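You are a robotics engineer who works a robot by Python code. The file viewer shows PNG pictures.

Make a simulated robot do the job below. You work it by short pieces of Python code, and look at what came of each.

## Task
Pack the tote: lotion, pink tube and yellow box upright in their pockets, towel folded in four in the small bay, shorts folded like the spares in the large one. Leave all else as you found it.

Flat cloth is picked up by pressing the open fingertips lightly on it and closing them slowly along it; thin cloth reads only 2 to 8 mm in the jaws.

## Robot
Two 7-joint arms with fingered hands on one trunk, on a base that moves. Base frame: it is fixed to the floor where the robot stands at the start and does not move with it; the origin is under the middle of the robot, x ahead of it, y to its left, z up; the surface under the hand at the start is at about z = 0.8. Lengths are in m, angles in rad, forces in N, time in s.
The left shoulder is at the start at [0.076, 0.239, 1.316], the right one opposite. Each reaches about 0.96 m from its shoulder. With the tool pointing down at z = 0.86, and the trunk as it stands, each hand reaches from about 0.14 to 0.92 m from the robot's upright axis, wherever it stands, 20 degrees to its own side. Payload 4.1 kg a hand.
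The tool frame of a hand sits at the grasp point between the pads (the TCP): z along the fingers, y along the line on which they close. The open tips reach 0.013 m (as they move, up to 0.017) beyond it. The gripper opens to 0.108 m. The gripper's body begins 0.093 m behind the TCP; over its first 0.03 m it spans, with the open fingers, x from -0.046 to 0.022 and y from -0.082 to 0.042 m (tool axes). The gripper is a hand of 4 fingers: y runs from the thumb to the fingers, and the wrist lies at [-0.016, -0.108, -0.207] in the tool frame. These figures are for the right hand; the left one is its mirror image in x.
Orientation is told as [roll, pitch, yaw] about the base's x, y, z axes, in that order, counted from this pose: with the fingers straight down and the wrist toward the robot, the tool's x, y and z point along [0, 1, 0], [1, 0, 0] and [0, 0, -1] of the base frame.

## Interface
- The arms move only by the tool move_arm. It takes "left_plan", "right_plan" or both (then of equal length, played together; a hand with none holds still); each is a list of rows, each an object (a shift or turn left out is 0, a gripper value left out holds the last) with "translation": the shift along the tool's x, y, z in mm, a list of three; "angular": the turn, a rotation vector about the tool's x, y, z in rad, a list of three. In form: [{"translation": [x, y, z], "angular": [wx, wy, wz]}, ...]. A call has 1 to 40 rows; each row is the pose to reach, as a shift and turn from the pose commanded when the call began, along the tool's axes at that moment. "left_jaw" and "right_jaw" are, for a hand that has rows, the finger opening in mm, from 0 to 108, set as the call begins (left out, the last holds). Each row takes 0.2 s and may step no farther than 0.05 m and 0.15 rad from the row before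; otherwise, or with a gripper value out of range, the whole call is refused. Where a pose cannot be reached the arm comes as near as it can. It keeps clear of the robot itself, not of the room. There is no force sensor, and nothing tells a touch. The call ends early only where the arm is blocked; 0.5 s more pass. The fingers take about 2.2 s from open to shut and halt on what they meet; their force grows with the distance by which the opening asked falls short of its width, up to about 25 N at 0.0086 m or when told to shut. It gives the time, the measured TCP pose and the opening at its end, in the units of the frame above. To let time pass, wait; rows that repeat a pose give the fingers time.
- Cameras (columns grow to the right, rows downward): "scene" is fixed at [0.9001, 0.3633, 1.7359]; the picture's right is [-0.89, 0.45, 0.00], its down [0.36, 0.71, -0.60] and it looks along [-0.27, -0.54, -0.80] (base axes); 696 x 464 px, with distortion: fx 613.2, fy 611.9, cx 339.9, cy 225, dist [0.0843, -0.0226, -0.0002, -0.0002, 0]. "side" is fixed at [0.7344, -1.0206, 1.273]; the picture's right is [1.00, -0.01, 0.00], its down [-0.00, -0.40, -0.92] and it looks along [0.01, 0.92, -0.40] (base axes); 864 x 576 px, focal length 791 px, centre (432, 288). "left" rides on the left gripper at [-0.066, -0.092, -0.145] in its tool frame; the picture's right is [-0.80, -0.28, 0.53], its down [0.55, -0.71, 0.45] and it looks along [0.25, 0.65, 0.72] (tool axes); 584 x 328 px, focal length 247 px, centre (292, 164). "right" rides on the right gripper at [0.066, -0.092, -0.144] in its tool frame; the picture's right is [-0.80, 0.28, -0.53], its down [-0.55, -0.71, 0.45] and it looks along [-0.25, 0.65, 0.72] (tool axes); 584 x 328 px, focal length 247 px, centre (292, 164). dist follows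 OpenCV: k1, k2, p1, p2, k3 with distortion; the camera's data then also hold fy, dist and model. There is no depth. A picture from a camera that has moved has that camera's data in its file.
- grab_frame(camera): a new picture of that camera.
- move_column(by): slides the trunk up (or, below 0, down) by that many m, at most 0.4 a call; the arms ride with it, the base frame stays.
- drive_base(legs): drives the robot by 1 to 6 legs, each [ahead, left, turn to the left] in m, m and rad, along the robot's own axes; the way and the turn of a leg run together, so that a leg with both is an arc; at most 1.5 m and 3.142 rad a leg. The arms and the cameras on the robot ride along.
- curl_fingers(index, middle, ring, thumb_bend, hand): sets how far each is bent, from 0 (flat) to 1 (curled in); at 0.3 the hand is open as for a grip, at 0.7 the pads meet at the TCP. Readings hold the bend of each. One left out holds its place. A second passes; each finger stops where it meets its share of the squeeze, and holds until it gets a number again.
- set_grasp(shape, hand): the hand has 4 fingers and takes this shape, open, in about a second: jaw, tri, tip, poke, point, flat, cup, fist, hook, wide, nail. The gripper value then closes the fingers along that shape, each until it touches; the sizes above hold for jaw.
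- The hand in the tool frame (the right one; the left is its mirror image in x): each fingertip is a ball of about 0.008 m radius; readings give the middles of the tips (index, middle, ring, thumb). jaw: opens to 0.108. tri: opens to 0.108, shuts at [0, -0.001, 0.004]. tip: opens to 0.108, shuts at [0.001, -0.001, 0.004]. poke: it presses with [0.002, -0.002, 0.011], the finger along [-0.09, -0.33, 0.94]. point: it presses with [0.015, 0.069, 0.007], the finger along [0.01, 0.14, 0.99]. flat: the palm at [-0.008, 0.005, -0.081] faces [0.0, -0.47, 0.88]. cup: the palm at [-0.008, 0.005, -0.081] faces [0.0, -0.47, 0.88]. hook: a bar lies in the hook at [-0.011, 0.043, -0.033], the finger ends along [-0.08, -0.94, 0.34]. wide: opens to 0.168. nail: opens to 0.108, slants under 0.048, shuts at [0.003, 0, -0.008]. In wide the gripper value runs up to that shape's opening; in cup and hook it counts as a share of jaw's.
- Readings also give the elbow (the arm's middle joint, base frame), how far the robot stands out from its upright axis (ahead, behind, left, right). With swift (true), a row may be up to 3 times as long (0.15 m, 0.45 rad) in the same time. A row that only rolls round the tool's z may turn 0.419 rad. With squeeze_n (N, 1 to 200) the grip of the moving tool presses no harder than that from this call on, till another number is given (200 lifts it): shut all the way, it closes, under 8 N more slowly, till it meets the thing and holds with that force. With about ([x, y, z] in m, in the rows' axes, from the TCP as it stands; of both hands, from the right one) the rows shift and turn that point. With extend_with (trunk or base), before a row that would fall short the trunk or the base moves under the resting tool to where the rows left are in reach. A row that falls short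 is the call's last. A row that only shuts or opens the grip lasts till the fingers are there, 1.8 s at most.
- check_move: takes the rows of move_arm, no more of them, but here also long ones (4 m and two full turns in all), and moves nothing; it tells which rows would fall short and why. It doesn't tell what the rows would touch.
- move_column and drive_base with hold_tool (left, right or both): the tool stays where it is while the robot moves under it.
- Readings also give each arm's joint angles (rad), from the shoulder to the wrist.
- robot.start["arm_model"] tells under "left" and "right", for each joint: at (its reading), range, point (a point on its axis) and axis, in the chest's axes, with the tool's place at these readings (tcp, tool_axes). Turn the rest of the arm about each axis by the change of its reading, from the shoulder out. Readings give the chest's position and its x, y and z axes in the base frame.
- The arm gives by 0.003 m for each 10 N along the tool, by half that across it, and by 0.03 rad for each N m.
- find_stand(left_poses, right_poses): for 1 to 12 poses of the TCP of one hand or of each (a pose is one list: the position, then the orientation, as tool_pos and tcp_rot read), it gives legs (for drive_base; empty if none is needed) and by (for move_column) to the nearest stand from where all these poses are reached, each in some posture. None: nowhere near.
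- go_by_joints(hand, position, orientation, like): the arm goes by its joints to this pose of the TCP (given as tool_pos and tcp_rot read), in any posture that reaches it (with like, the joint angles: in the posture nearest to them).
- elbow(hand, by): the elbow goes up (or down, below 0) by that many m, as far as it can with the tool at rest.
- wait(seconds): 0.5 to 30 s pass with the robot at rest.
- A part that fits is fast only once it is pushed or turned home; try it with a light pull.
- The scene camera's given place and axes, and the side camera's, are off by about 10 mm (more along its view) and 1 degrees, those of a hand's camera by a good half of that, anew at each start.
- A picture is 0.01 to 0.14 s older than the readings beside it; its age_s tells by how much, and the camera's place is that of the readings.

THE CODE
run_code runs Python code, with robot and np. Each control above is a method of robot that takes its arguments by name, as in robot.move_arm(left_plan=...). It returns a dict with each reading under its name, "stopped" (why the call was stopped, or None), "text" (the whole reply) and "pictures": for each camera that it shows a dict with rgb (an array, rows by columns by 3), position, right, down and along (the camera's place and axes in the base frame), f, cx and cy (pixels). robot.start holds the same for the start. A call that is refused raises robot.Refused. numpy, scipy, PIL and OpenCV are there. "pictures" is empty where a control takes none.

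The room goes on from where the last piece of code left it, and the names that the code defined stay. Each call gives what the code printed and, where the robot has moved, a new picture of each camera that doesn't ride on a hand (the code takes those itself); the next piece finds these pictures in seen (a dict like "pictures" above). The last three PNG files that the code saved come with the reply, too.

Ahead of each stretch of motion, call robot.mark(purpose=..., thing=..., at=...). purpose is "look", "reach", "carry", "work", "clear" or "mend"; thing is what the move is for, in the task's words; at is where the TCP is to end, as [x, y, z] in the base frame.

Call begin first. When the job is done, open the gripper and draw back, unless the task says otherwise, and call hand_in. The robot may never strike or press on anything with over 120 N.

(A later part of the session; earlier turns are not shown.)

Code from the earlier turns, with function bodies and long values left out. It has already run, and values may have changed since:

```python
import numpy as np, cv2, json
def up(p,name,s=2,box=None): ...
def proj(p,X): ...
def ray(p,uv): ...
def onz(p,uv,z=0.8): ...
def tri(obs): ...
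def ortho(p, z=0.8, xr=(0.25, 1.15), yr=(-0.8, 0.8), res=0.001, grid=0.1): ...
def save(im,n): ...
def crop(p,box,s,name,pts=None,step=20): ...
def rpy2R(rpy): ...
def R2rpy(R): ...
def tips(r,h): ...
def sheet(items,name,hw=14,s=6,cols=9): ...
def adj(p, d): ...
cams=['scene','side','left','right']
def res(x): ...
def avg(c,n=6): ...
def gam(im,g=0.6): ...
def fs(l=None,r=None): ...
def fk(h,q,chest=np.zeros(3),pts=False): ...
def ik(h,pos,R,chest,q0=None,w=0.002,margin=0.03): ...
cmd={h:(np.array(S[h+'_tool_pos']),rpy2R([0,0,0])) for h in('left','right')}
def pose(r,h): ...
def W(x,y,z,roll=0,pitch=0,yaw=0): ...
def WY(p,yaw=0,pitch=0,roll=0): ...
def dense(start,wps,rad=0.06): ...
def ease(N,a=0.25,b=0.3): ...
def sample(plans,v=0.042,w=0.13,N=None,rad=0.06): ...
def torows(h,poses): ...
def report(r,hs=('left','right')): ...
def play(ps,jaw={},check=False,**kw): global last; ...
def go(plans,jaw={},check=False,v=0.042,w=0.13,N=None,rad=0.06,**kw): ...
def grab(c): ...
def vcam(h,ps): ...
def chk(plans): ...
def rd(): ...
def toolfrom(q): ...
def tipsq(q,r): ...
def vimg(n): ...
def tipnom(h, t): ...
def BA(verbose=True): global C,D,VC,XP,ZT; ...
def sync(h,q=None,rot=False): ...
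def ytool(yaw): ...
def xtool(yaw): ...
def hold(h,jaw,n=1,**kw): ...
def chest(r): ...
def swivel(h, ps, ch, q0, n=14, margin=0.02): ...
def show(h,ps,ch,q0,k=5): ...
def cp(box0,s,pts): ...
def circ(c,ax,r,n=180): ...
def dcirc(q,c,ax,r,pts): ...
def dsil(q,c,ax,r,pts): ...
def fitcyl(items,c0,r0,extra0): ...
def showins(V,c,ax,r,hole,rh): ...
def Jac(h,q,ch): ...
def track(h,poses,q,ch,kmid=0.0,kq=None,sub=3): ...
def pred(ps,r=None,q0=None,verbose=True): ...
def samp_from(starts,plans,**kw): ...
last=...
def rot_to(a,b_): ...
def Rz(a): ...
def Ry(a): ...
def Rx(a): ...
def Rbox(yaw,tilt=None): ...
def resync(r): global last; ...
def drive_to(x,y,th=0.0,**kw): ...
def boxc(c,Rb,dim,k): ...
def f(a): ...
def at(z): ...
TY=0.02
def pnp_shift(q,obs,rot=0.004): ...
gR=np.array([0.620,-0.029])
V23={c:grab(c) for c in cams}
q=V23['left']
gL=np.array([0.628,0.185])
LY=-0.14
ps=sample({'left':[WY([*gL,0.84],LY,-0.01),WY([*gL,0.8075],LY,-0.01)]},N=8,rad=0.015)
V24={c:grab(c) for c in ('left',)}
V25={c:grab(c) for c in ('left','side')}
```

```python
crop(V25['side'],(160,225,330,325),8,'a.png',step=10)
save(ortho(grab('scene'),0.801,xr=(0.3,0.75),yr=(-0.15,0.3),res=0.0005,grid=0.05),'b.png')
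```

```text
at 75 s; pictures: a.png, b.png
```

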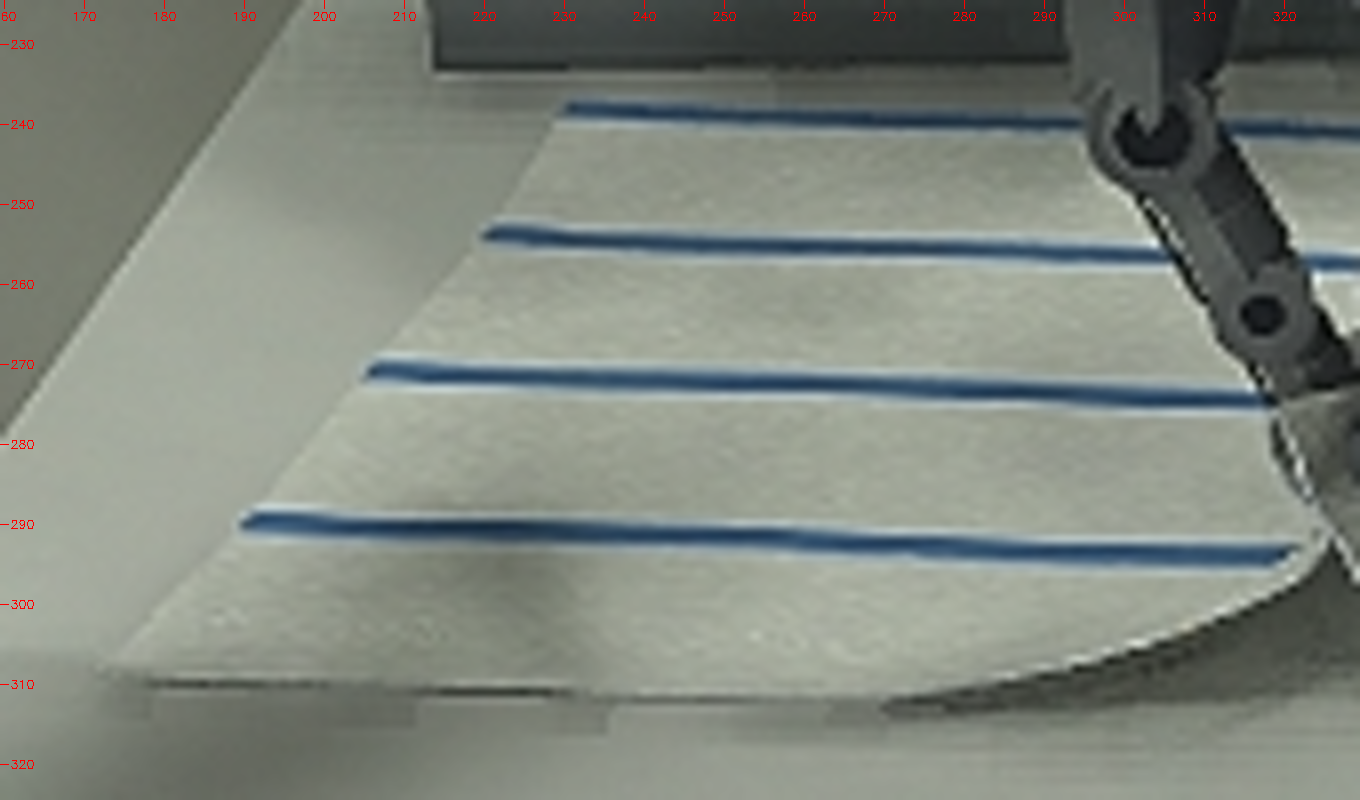

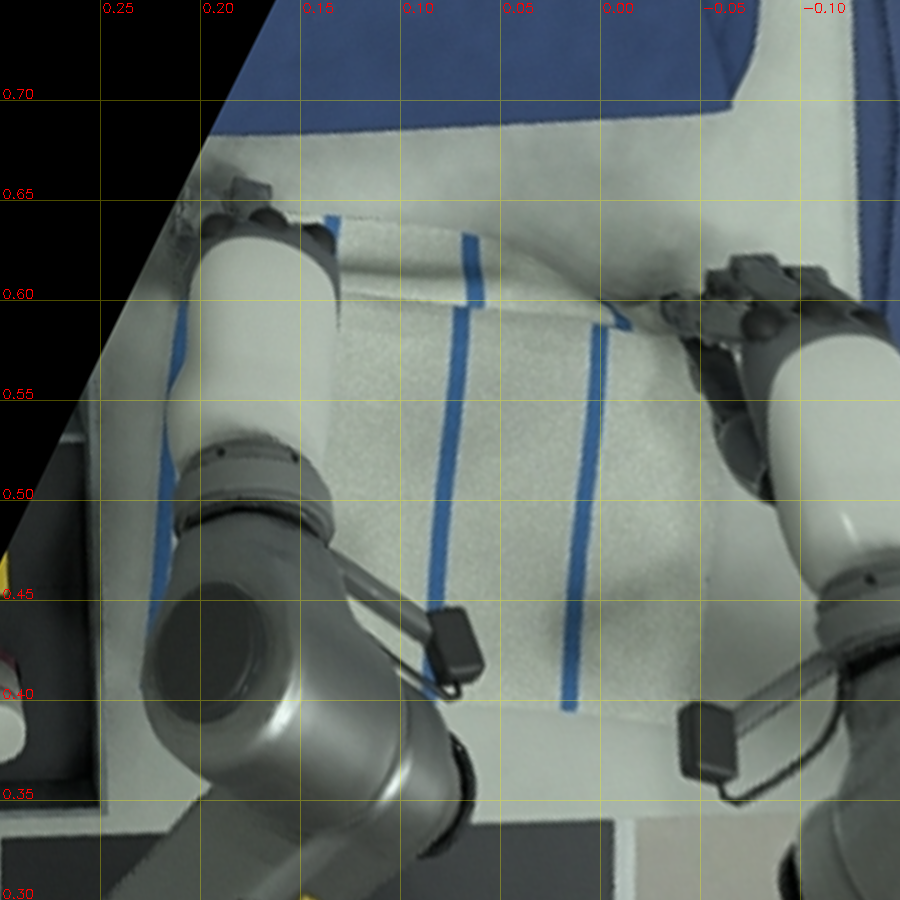

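```python
robot.mark(purpose='work',thing='towel',at=[0.446,-0.028,0.826])
TY=-0.06
pl={'right':[WY([0.595,-0.032,0.895],-0.02,-0.2),WY([0.535,-0.033,0.925],TY,-0.45),WY([0.478,-0.030,0.89],TY,-0.65),WY([0.462,-0.029,0.852],TY,-0.7)],
    'left':[WY([0.615,0.190,0.89],-0.1,-0.15),WY([0.549,0.197,0.925],TY,-0.45),WY([0.491,0.200,0.89],TY,-0.65),WY([0.475,0.201,0.852],TY,-0.7)]}
ps=sample(pl,N=15,rad=0.05); pred(ps)
r=play(ps,check=True)
if 'every row' in r['text']:
    play(ps,jaw={'left':0,'right':0},squeeze_n=20)
    V26={c:grab(c) for c in cams}
    crop(V26['side'],(130,170,400,335),5,'a.png'); up(V26['left'],'b.png',2); up(V26['right'],'c.png',2)
```

```text
right 15 rows; elbow min [ 0.189  -0.3611  0.9921] max [ 0.2984 -0.3352  1.0568] end [ 0.189  -0.3563  0.9921] margin [1.54 0.87 1.09 0.58 1.93 0.51 1.18] err 0.0
left 15 rows; elbow min [-0.0585  0.3242  0.9471] max [0.2215 0.4086 1.    ] end [-0.0585  0.3242  0.9471] margin [0.85 0.61 1.88 0.49 1.76 0.83 1.77] err 0.0
15 rows: every row is in reach
left fingertips at the last pose, as now bent (base frame): [[0.48, 0.191, 0.853], [0.48, 0.209, 0.852], [0.478, 0.228, 0.855], [0.47, 0.201, 0.843]]
right fingertips at the last pose, as now bent (base frame): [[0.466, -0.019, 0.846], [0.465, -0.039, 0.845], [0.464, -0.055, 0.849], [0.457, -0.027, 0.839]]
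t 78.2 stopped None base [-0.0369, 0.022, -0.008] chest [-0.0343, 0.0202, 1.3148]
right [ 0.4632 -0.0289  0.8479] [0.014, -0.701, -0.065] err mm [ 1.2  0.1 -4.1] rot err [ 0.011 -0.002  0.004] w 0.0002 elbow [0.1855, -0.3584, 0.9907] q [0.389, 0.468, -1.475, 1.738, -0.937, -1.473, 1.831]
left [0.4756 0.1999 0.855 ] [-0.009, -0.702, -0.058] err mm [ 0.6 -1.1  3. ] rot err [-0.007 -0.002 -0.004] w 0.0 elbow [-0.0583, 0.3263, 0.9455] q [-0.307, 0.22, -0.426, 1.834, -1.093, -0.335, 1.234]
at 79 s; pictures: scene, side, a.png, b.png, c.png
```

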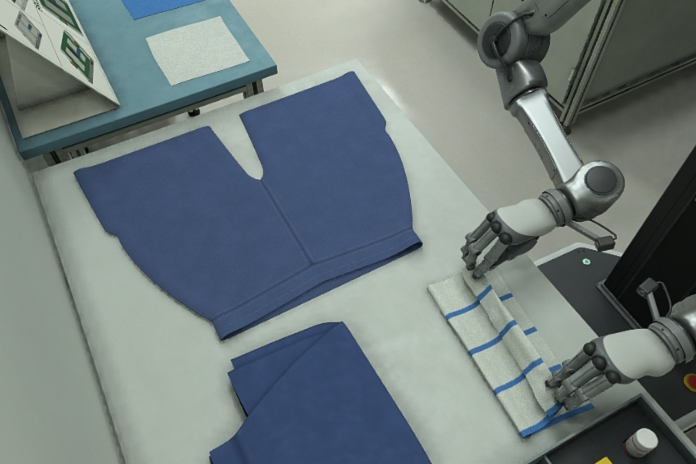

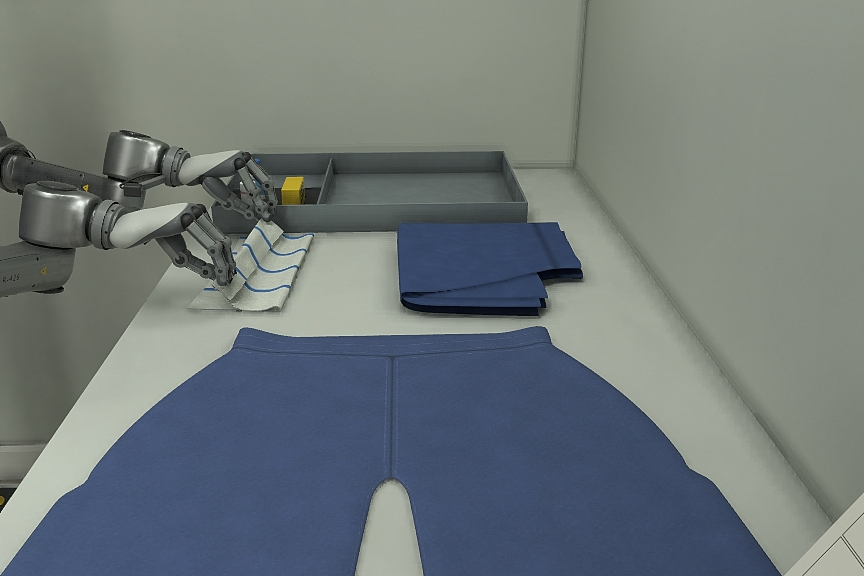

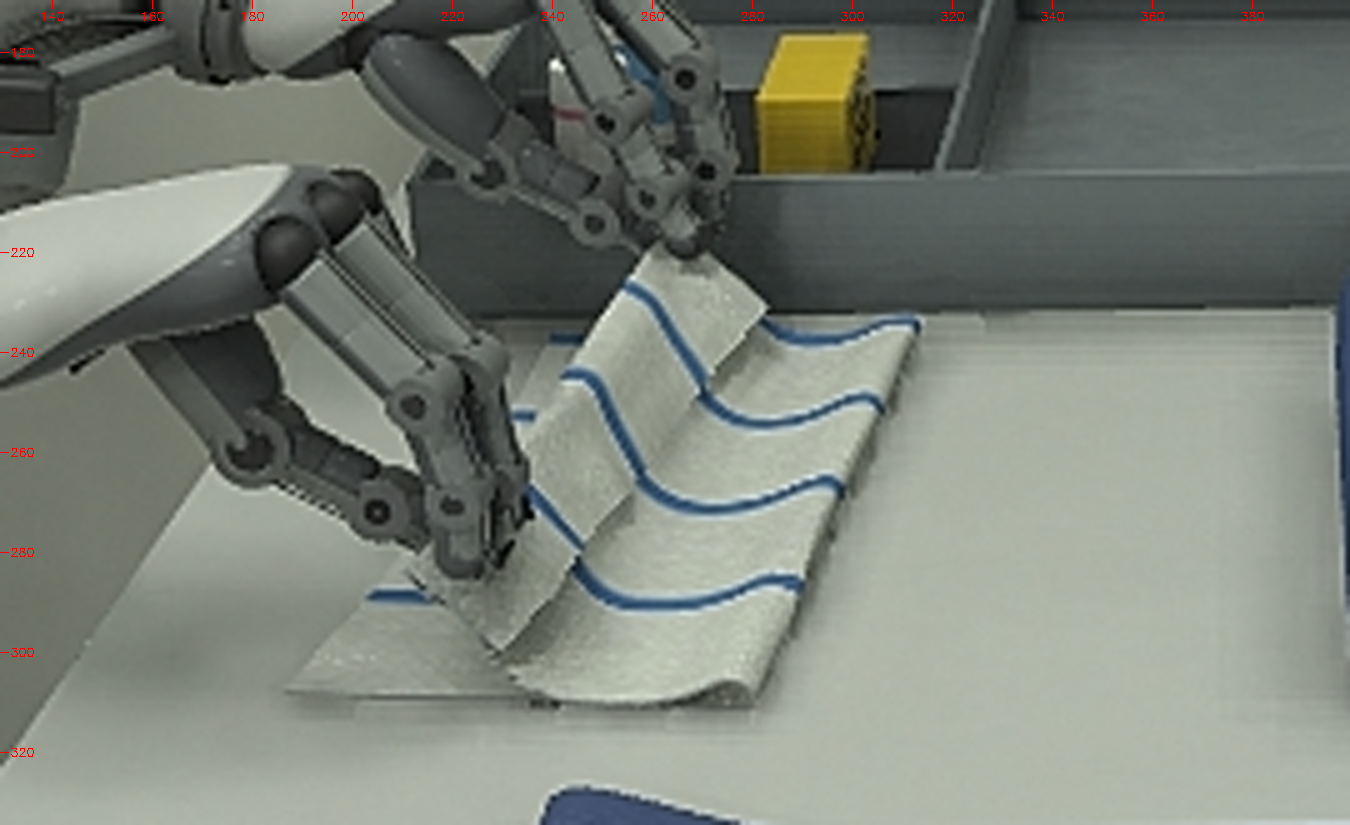

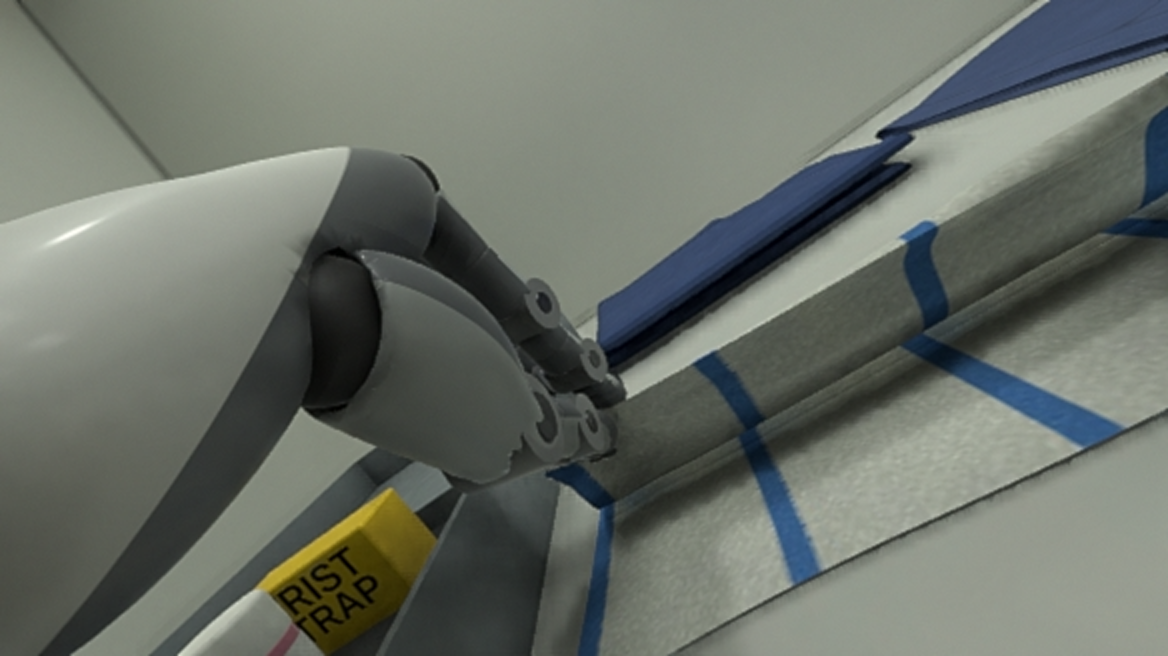

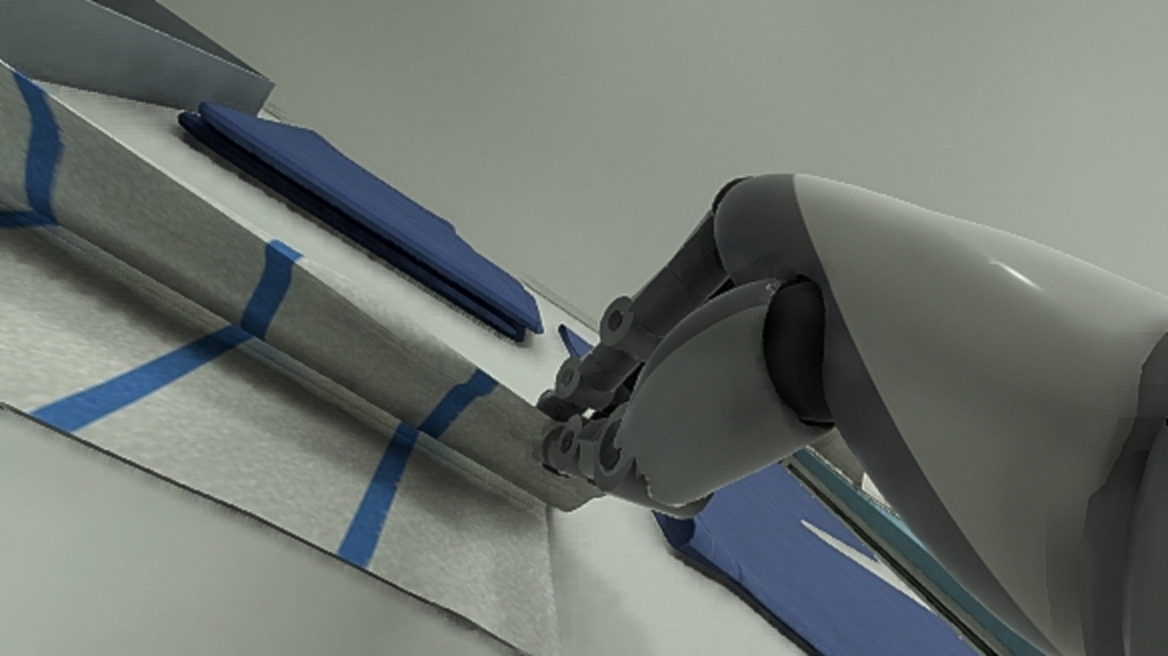

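```python
qs=V26['side']; qc_=V26['scene']
for nm,u,z in[('near R',(187,308),0.801),('near s1',(203.3,288.7),0.801),('near s4',(239.5,237.3),0.801),('fold R',(280.6,308.5),0.805),('fold s1',(290.3,286.3),0.806),('fold s2',(298.3,267.5),0.806),('fold s4',(313.8,235),0.806)]: print(nm,onz(qs,u,z))
save(ortho(qc_,0.803,xr=(0.3,0.65),yr=(-0.15,0.3),res=0.0004,grid=0.05),'b.png')
crop(qs,(180,255,300,320),10,'a.png',step=10)
```

```text
near R [ 0.4058 -0.0423  0.801 ]
near s1 [0.4119 0.0219 0.801 ]
near s4 [0.4196 0.2325 0.801 ]
fold R [ 0.5361 -0.0536  0.805 ]
fold s1 [0.5384 0.0178 0.806 ]
fold s2 [0.5399 0.0876 0.806 ]
fold s4 [0.5457 0.2287 0.806 ]
at 79 s; pictures: b.png, a.png
```

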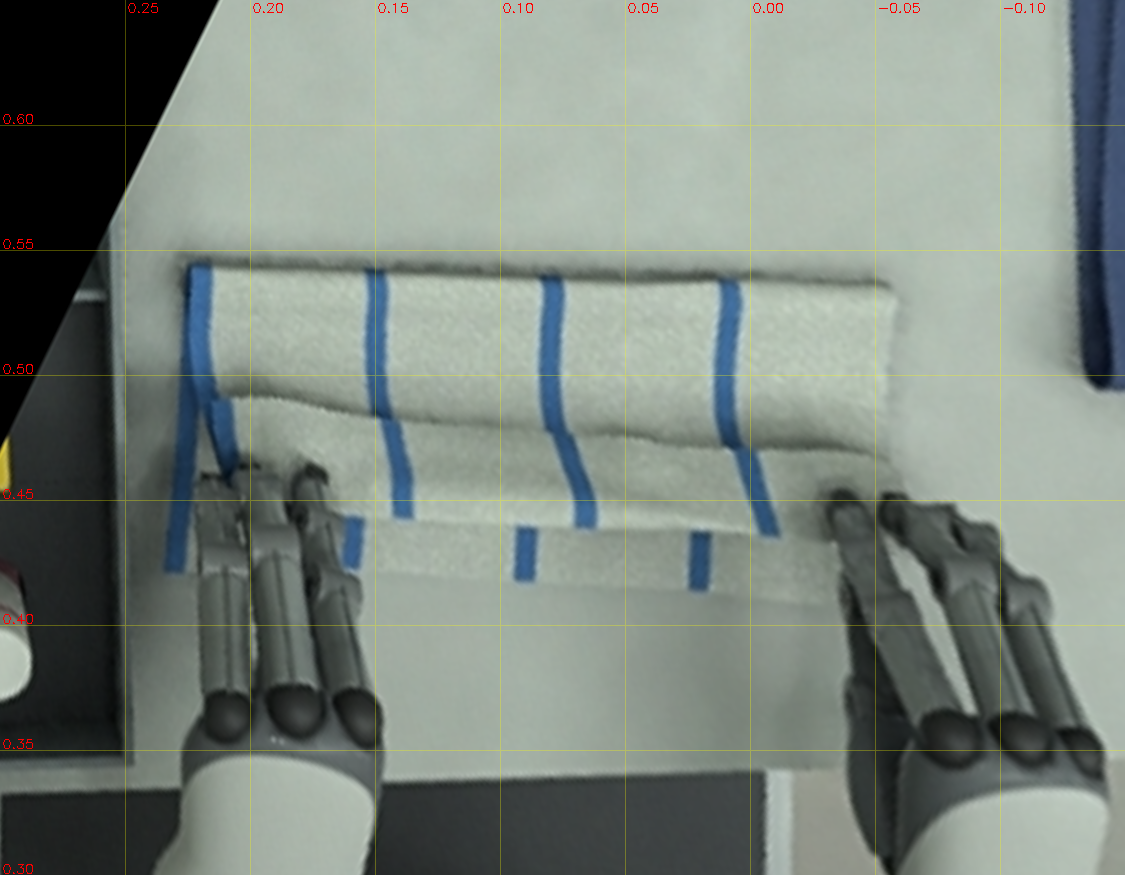

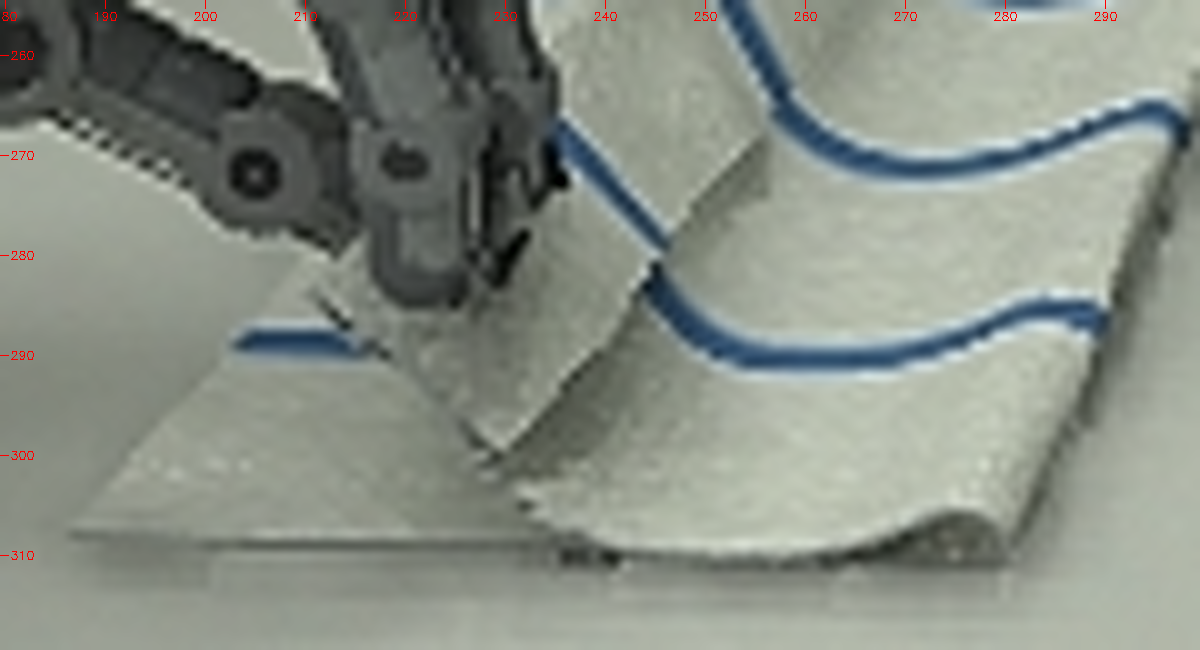

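```python
st={h:cmd[h] for h in cmd}
play({'right':[(st['right'][0]+np.array([-0.002,0.002,-0.014])*t,st['right'][1]) for t in(0.4,0.8,1)],
      'left':[(st['left'][0]+np.array([-0.002,0.003,-0.019])*t,st['left'][1]) for t in(0.4,0.8,1)]})
robot.mark(purpose='clear',thing='towel',at=[0.38,-0.03,0.9])
st={h:cmd[h] for h in cmd}
offs=[(0,0,0.001),(0,0,0.002),(0,0,0.004),(-0.005,0,0.007),(-0.016,0,0.012),(-0.032,0,0.02),(-0.05,0,0.034),(-0.065,0,0.052),(-0.072,0,0.068),(-0.074,0,0.075)]
play({h:[(st[h][0]+np.array(o_),st[h][1]) for o_ in offs] for h in st},jaw={'left':36,'right':36})
V27={c:grab(c) for c in cams}
crop(V27['side'],(130,190,340,335),6,'a.png'); save(ortho(V27['scene'],0.803,xr=(0.3,0.65),yr=(-0.15,0.3),res=0.0004,grid=0.05),'b.png')
```

```text
t 82.2 stopped None base [-0.0369, 0.022, -0.008] chest [-0.0343, 0.0203, 1.3147]
right [ 0.4613 -0.0247  0.8348] [0.016, -0.702, -0.068] err mm [ 1.3  2.3 -3.2] rot err [ 0.012 -0.003  0.002] w 0.0002 elbow [0.1831, -0.3541, 0.9873] q [0.382, 0.452, -1.482, 1.693, -0.949, -1.461, 1.859]
left [0.4727 0.2029 0.8351] [-0.009, -0.698, -0.059] err mm [-0.3 -1.1  2.1] rot err [-0.007  0.002 -0.005] w 0.0 elbow [-0.0635, 0.3217, 0.9467] q [-0.319, 0.201, -0.38, 1.768, -1.246, -0.262, 1.384]
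t 84.9 stopped None base [-0.0369, 0.022, -0.008] chest [-0.0356, 0.0217, 1.3161]
left [0.3992 0.2052 0.9101] [-0.009, -0.698, -0.056] err mm [0.2 1.2 2.1] rot err [-0.007  0.002 -0.002] w 0.0362 elbow [-0.1199, 0.3717, 0.9788] q [-0.457, 0.361, -0.545, 2.124, -1.045, -0.492, 1.187]
right [ 0.3881 -0.0273  0.9103] [0.008, -0.704, -0.061] err mm [ 2.1 -0.3 -2.7] rot err [ 0.006 -0.004  0.004] w 0.0355 elbow [0.1574, -0.3647, 0.977] q [0.316, 0.48, -1.531, 2.0, -1.025, -1.646, 1.644]
at 85 s; pictures: scene, side, a.png, b.png
```

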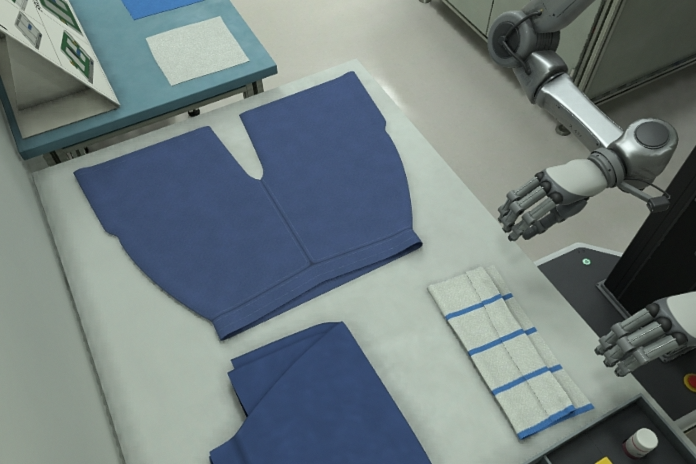

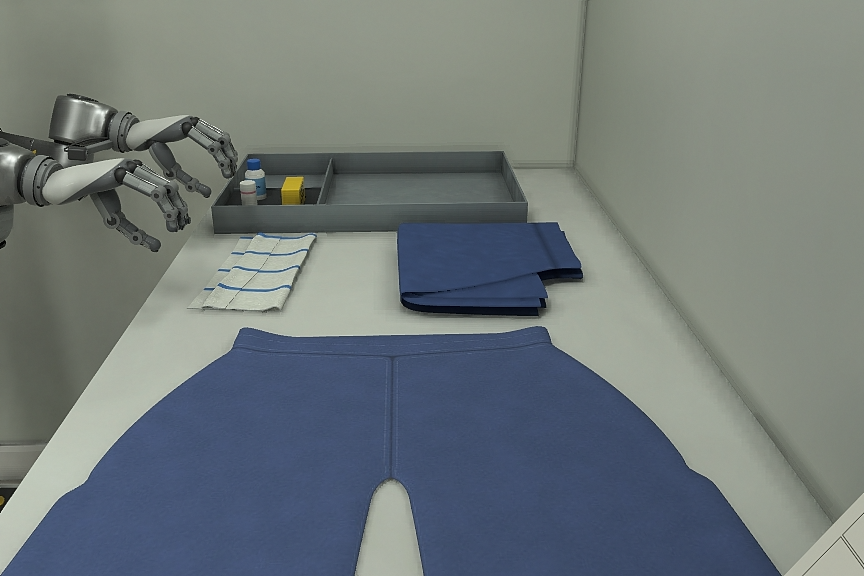

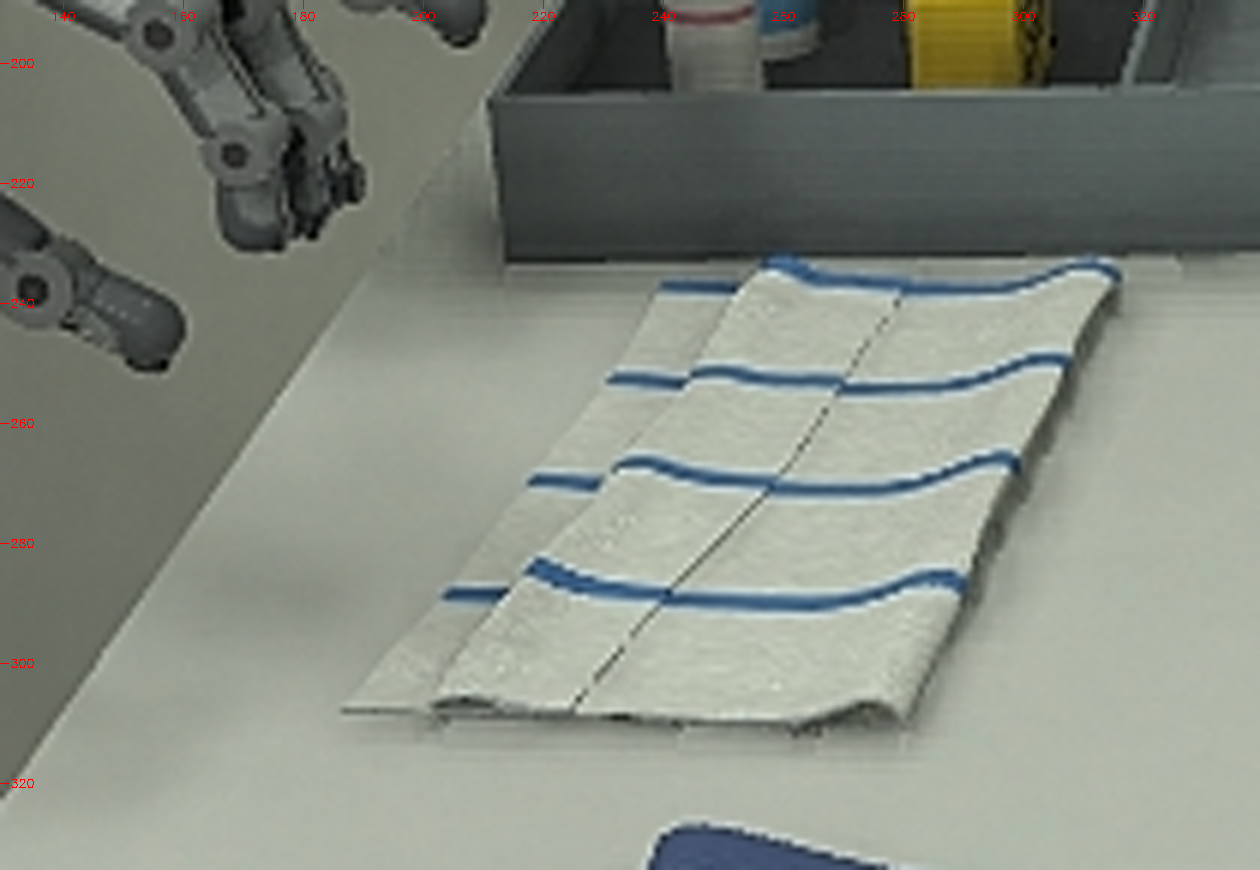

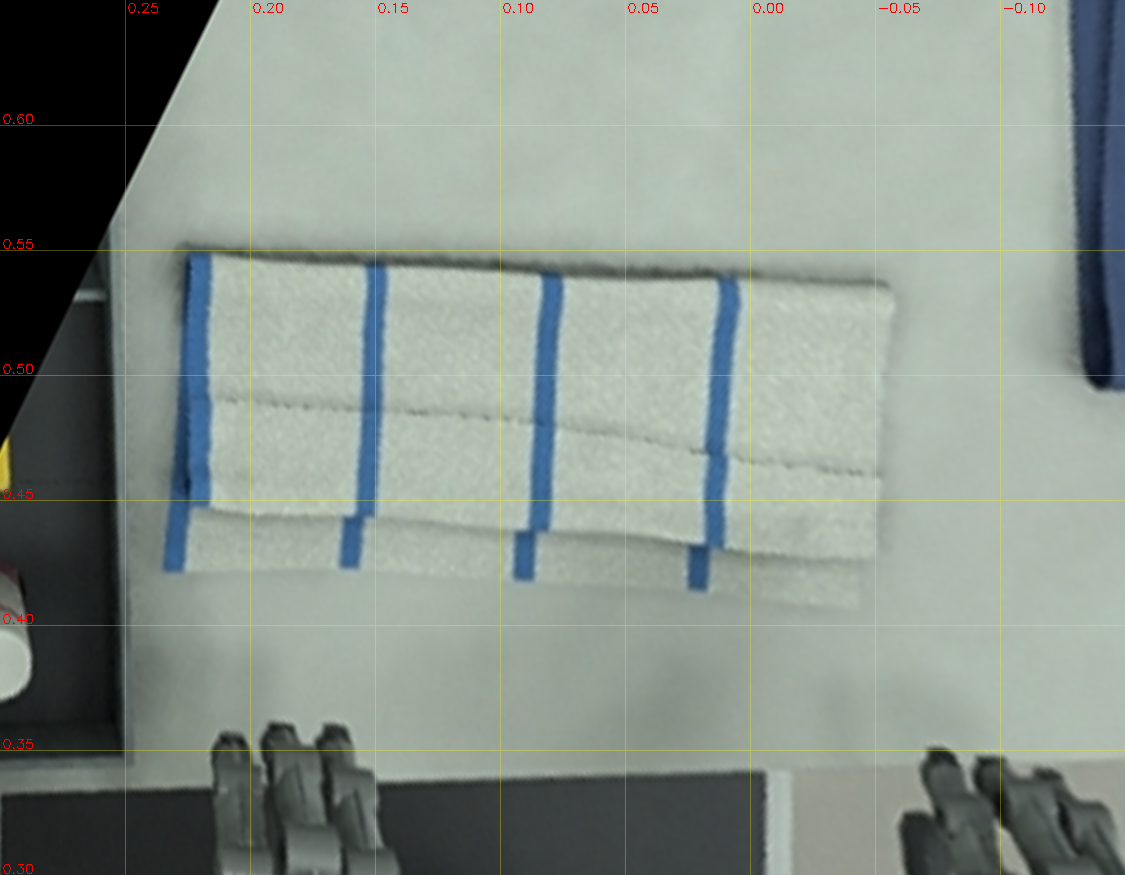

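```python
robot.mark(purpose='mend',thing='towel',at=[0.479,-0.01,0.812])
for h in('left','right'):
    p,R=toolfrom(V27[h]); pr=pose(last,h)[0]; cmd[h]=((p+pr)/2,R); print(h,p,pr)
TY=-0.06; PP=-0.025
a0={'right':np.array([0.479,-0.010]),'left':np.array([0.498,0.187])}
ps=sample({h:[WY([*a0[h],0.875],TY,-0.15),WY([*a0[h],0.84],TY,PP),WY([*a0[h],0.8105],TY,PP)] for h in a0},N=11,rad=0.02); pred(ps)
r=play(ps,check=True)
if 'every row' in r['text']:
    play(ps,jaw={'left':18,'right':24})
    for h in('left','right'): print(tips(last,h))
    V28={c:grab(c) for c in cams}
    crop(V28['side'],(160,190,340,335),6,'c.png'); crop(V28['left'],(200,100,460,328),4,'a.png');crop(V28['right'],(120,100,380,328),4,'b.png')
```

```text
left [0.3988 0.2033 0.9093] [0.3992 0.2052 0.9101]
right [ 0.388  -0.0278  0.9116] [ 0.3881 -0.0273  0.9103]
right 11 rows; elbow min [ 0.1609 -0.3622  0.9847] max [ 0.2273 -0.3234  1.0021] end [ 0.2201 -0.3234  0.9969] margin [1.47 0.8  1.06 0.48 1.89 0.37 1.37] err 0.0
left 11 rows; elbow min [-0.1016  0.3833  0.9637] max [0.1174 0.4149 0.9753] end [0.111  0.3998 0.966 ] margin [0.75 0.79 1.86 0.36 1.91 0.71 1.87] err 0.0
11 rows: every row is in reach
left fingertips at the last pose, as now bent (base frame): [[0.524, 0.177, 0.808], [0.525, 0.196, 0.807], [0.526, 0.214, 0.812], [0.472, 0.191, 0.808]]
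right fingertips at the last pose, as now bent (base frame): [[0.506, -0.001, 0.805], [0.504, -0.02, 0.806], [0.503, -0.037, 0.809], [0.453, -0.009, 0.806]]
t 87.6 stopped None base [-0.037, 0.022, -0.008] chest [-0.0366, 0.0214, 1.3163]
right [ 0.4798 -0.0081  0.8135] [0.001, -0.024, -0.061] err mm [0.8 1.9 3. ] rot err [ 0.001  0.001 -0.001] w 0.0251 elbow [0.2223, -0.321, 0.9942] q [0.457, 0.382, -1.199, 1.833, -0.106, -1.484, 1.405]
left [0.4973 0.1873 0.8144] [0.005, -0.028, -0.062] err mm [-0.7  0.3  3.9] rot err [ 0.005 -0.003 -0.002] w 0.0177 elbow [0.1135, 0.399, 0.9668] q [0.127, 0.438, -0.693, 1.936, -0.052, -1.243, 0.801]
[[0.5138 0.1776 0.8102]
 [0.5141 0.1962 0.8097]
 [0.5162 0.214  0.8148]
 [0.4806 0.1886 0.8106]]
[[ 0.4995 -0.0014  0.8099]
 [ 0.4991 -0.0197  0.8103]
 [ 0.4979 -0.0366  0.8138]
 [ 0.4596 -0.0086  0.8113]]
at 88 s; pictures: scene, side, c.png, a.png, b.png
```

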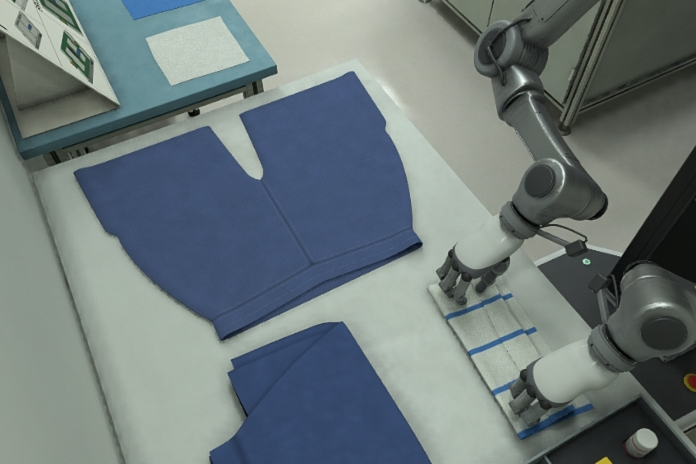

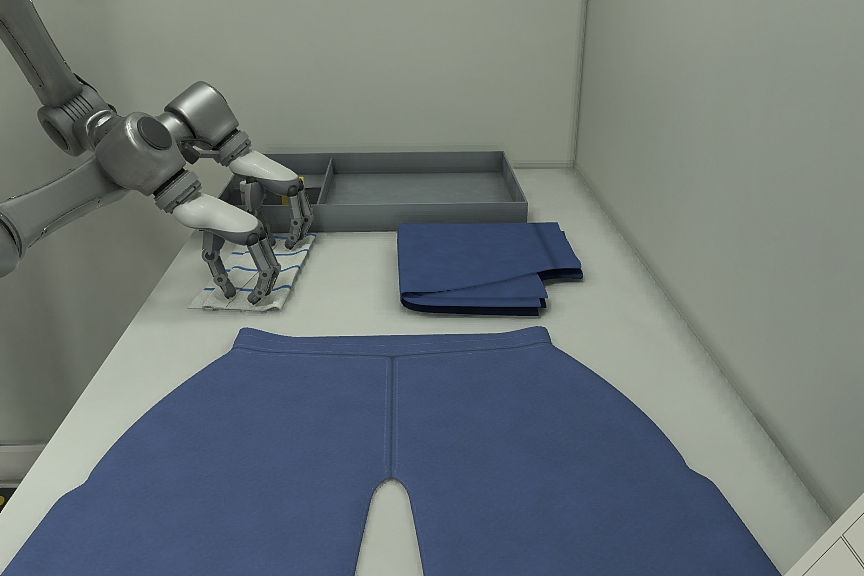

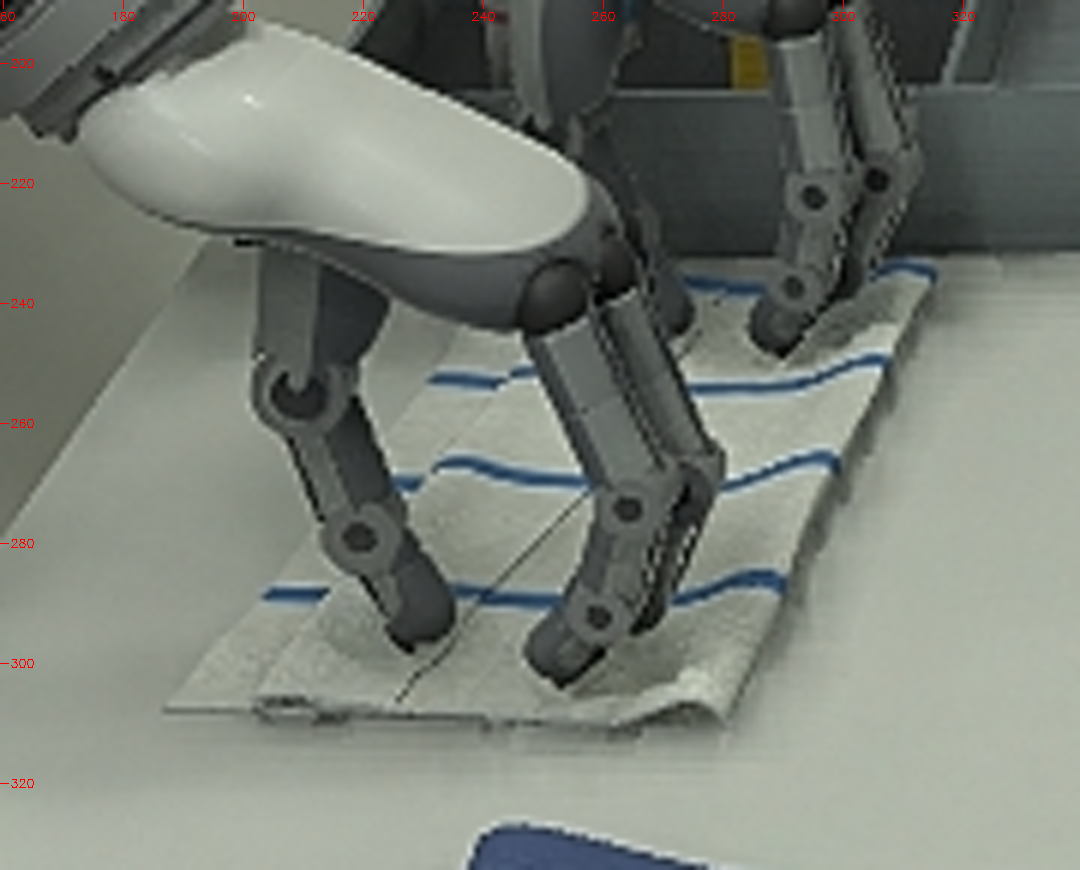

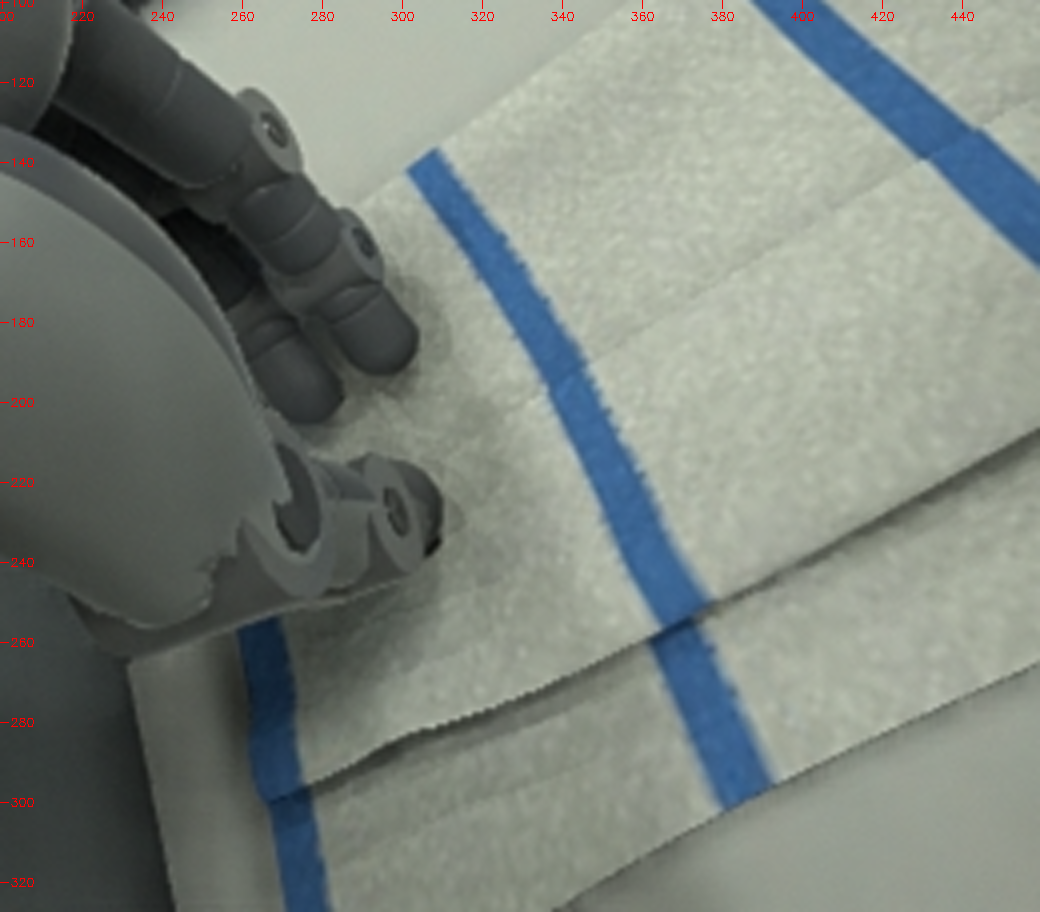

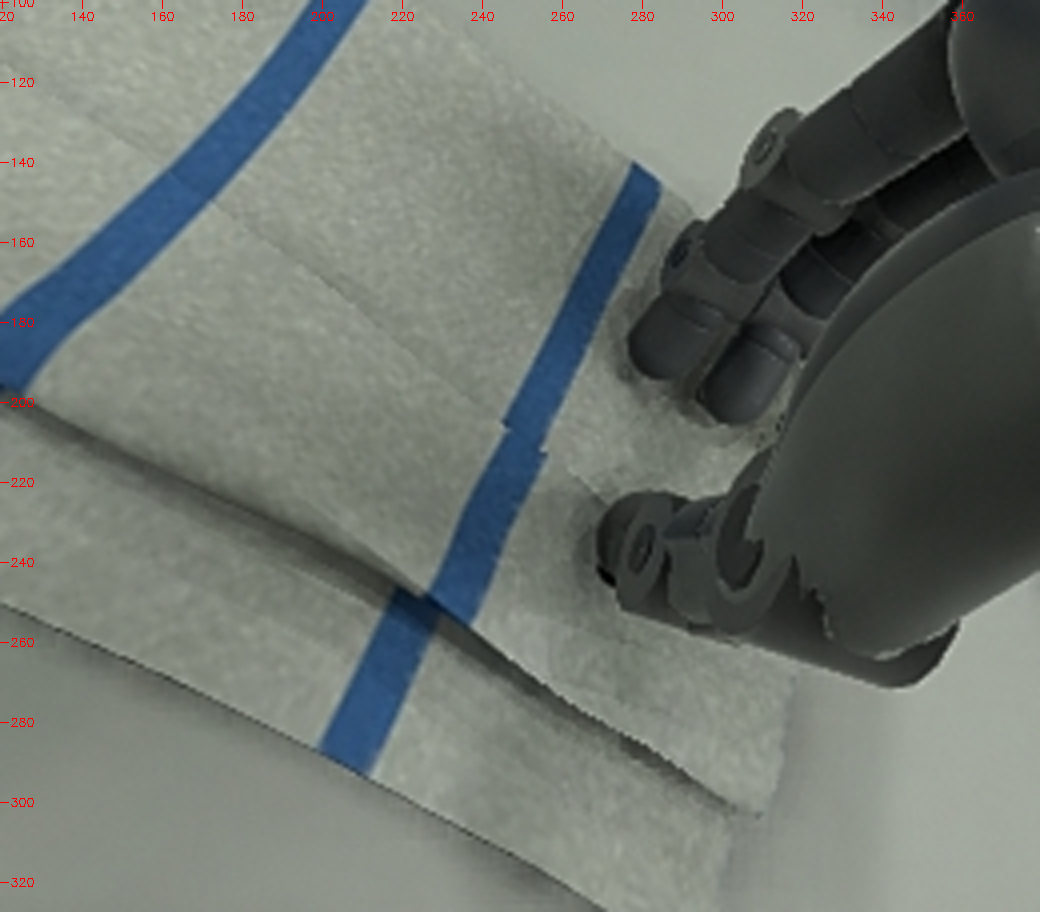

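```python
u=ytool(TY)
def spread(w0,w1,drift,dz=0.0,pitch=None):
    ps={}; n=int(np.ceil(max(abs(w1[h]-w0[h]) for h in w0)/49/0.2))
    for h in w0:
        p0,Rc=cmd[h]; d=-(w1[h]-w0[h])/2000+drift
        ps[h]=[(p0+np.r_[u*d,dz]*(i+1)/n,Rc) for i in range(n)]
    return play(ps,jaw=w1,squeeze_n=20)
spread({'left':18,'right':24},{'left':58,'right':64},0.006,-0.001)
for h in('left','right'): print(tips(last,h))
V29={c:grab(c) for c in cams}
crop(V29['side'],(160,190,340,335),6,'c.png'); crop(V29['left'],(200,100,460,328),4,'a.png');crop(V29['right'],(120,100,380,328),4,'b.png')
```

```text
t 89.1 stopped None base [-0.037, 0.022, -0.008] chest [-0.0341, 0.0201, 1.315]
left [0.4845 0.1862 0.814 ] [0.003, -0.017, -0.059] err mm [ 0.5 -1.6  4.5] rot err [0.003 0.008 0.001] w 0.0654 elbow [0.1025, 0.4025, 0.9653] q [0.101, 0.438, -0.7, 1.967, -0.068, -1.26, 0.805]
right [ 0.4648 -0.0054  0.8123] [0.003, -0.018, -0.065] err mm [-0.2  3.8  2.8] rot err [ 0.003  0.007 -0.005] w 0.0699 elbow [0.2097, -0.3206, 0.9888] q [0.435, 0.375, -1.208, 1.859, -0.126, -1.511, 1.412]
[[0.5202 0.1756 0.8108]
 [0.5214 0.1938 0.8098]
 [0.5232 0.2114 0.8147]
 [0.439  0.194  0.811 ]]
[[ 0.5043  0.0005  0.8087]
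 [ 0.5036 -0.0176  0.8096]
 [ 0.5028 -0.0361  0.8121]
 [ 0.4178 -0.0077  0.8096]]
at 89 s; pictures: scene, side, c.png, a.png, b.png
```

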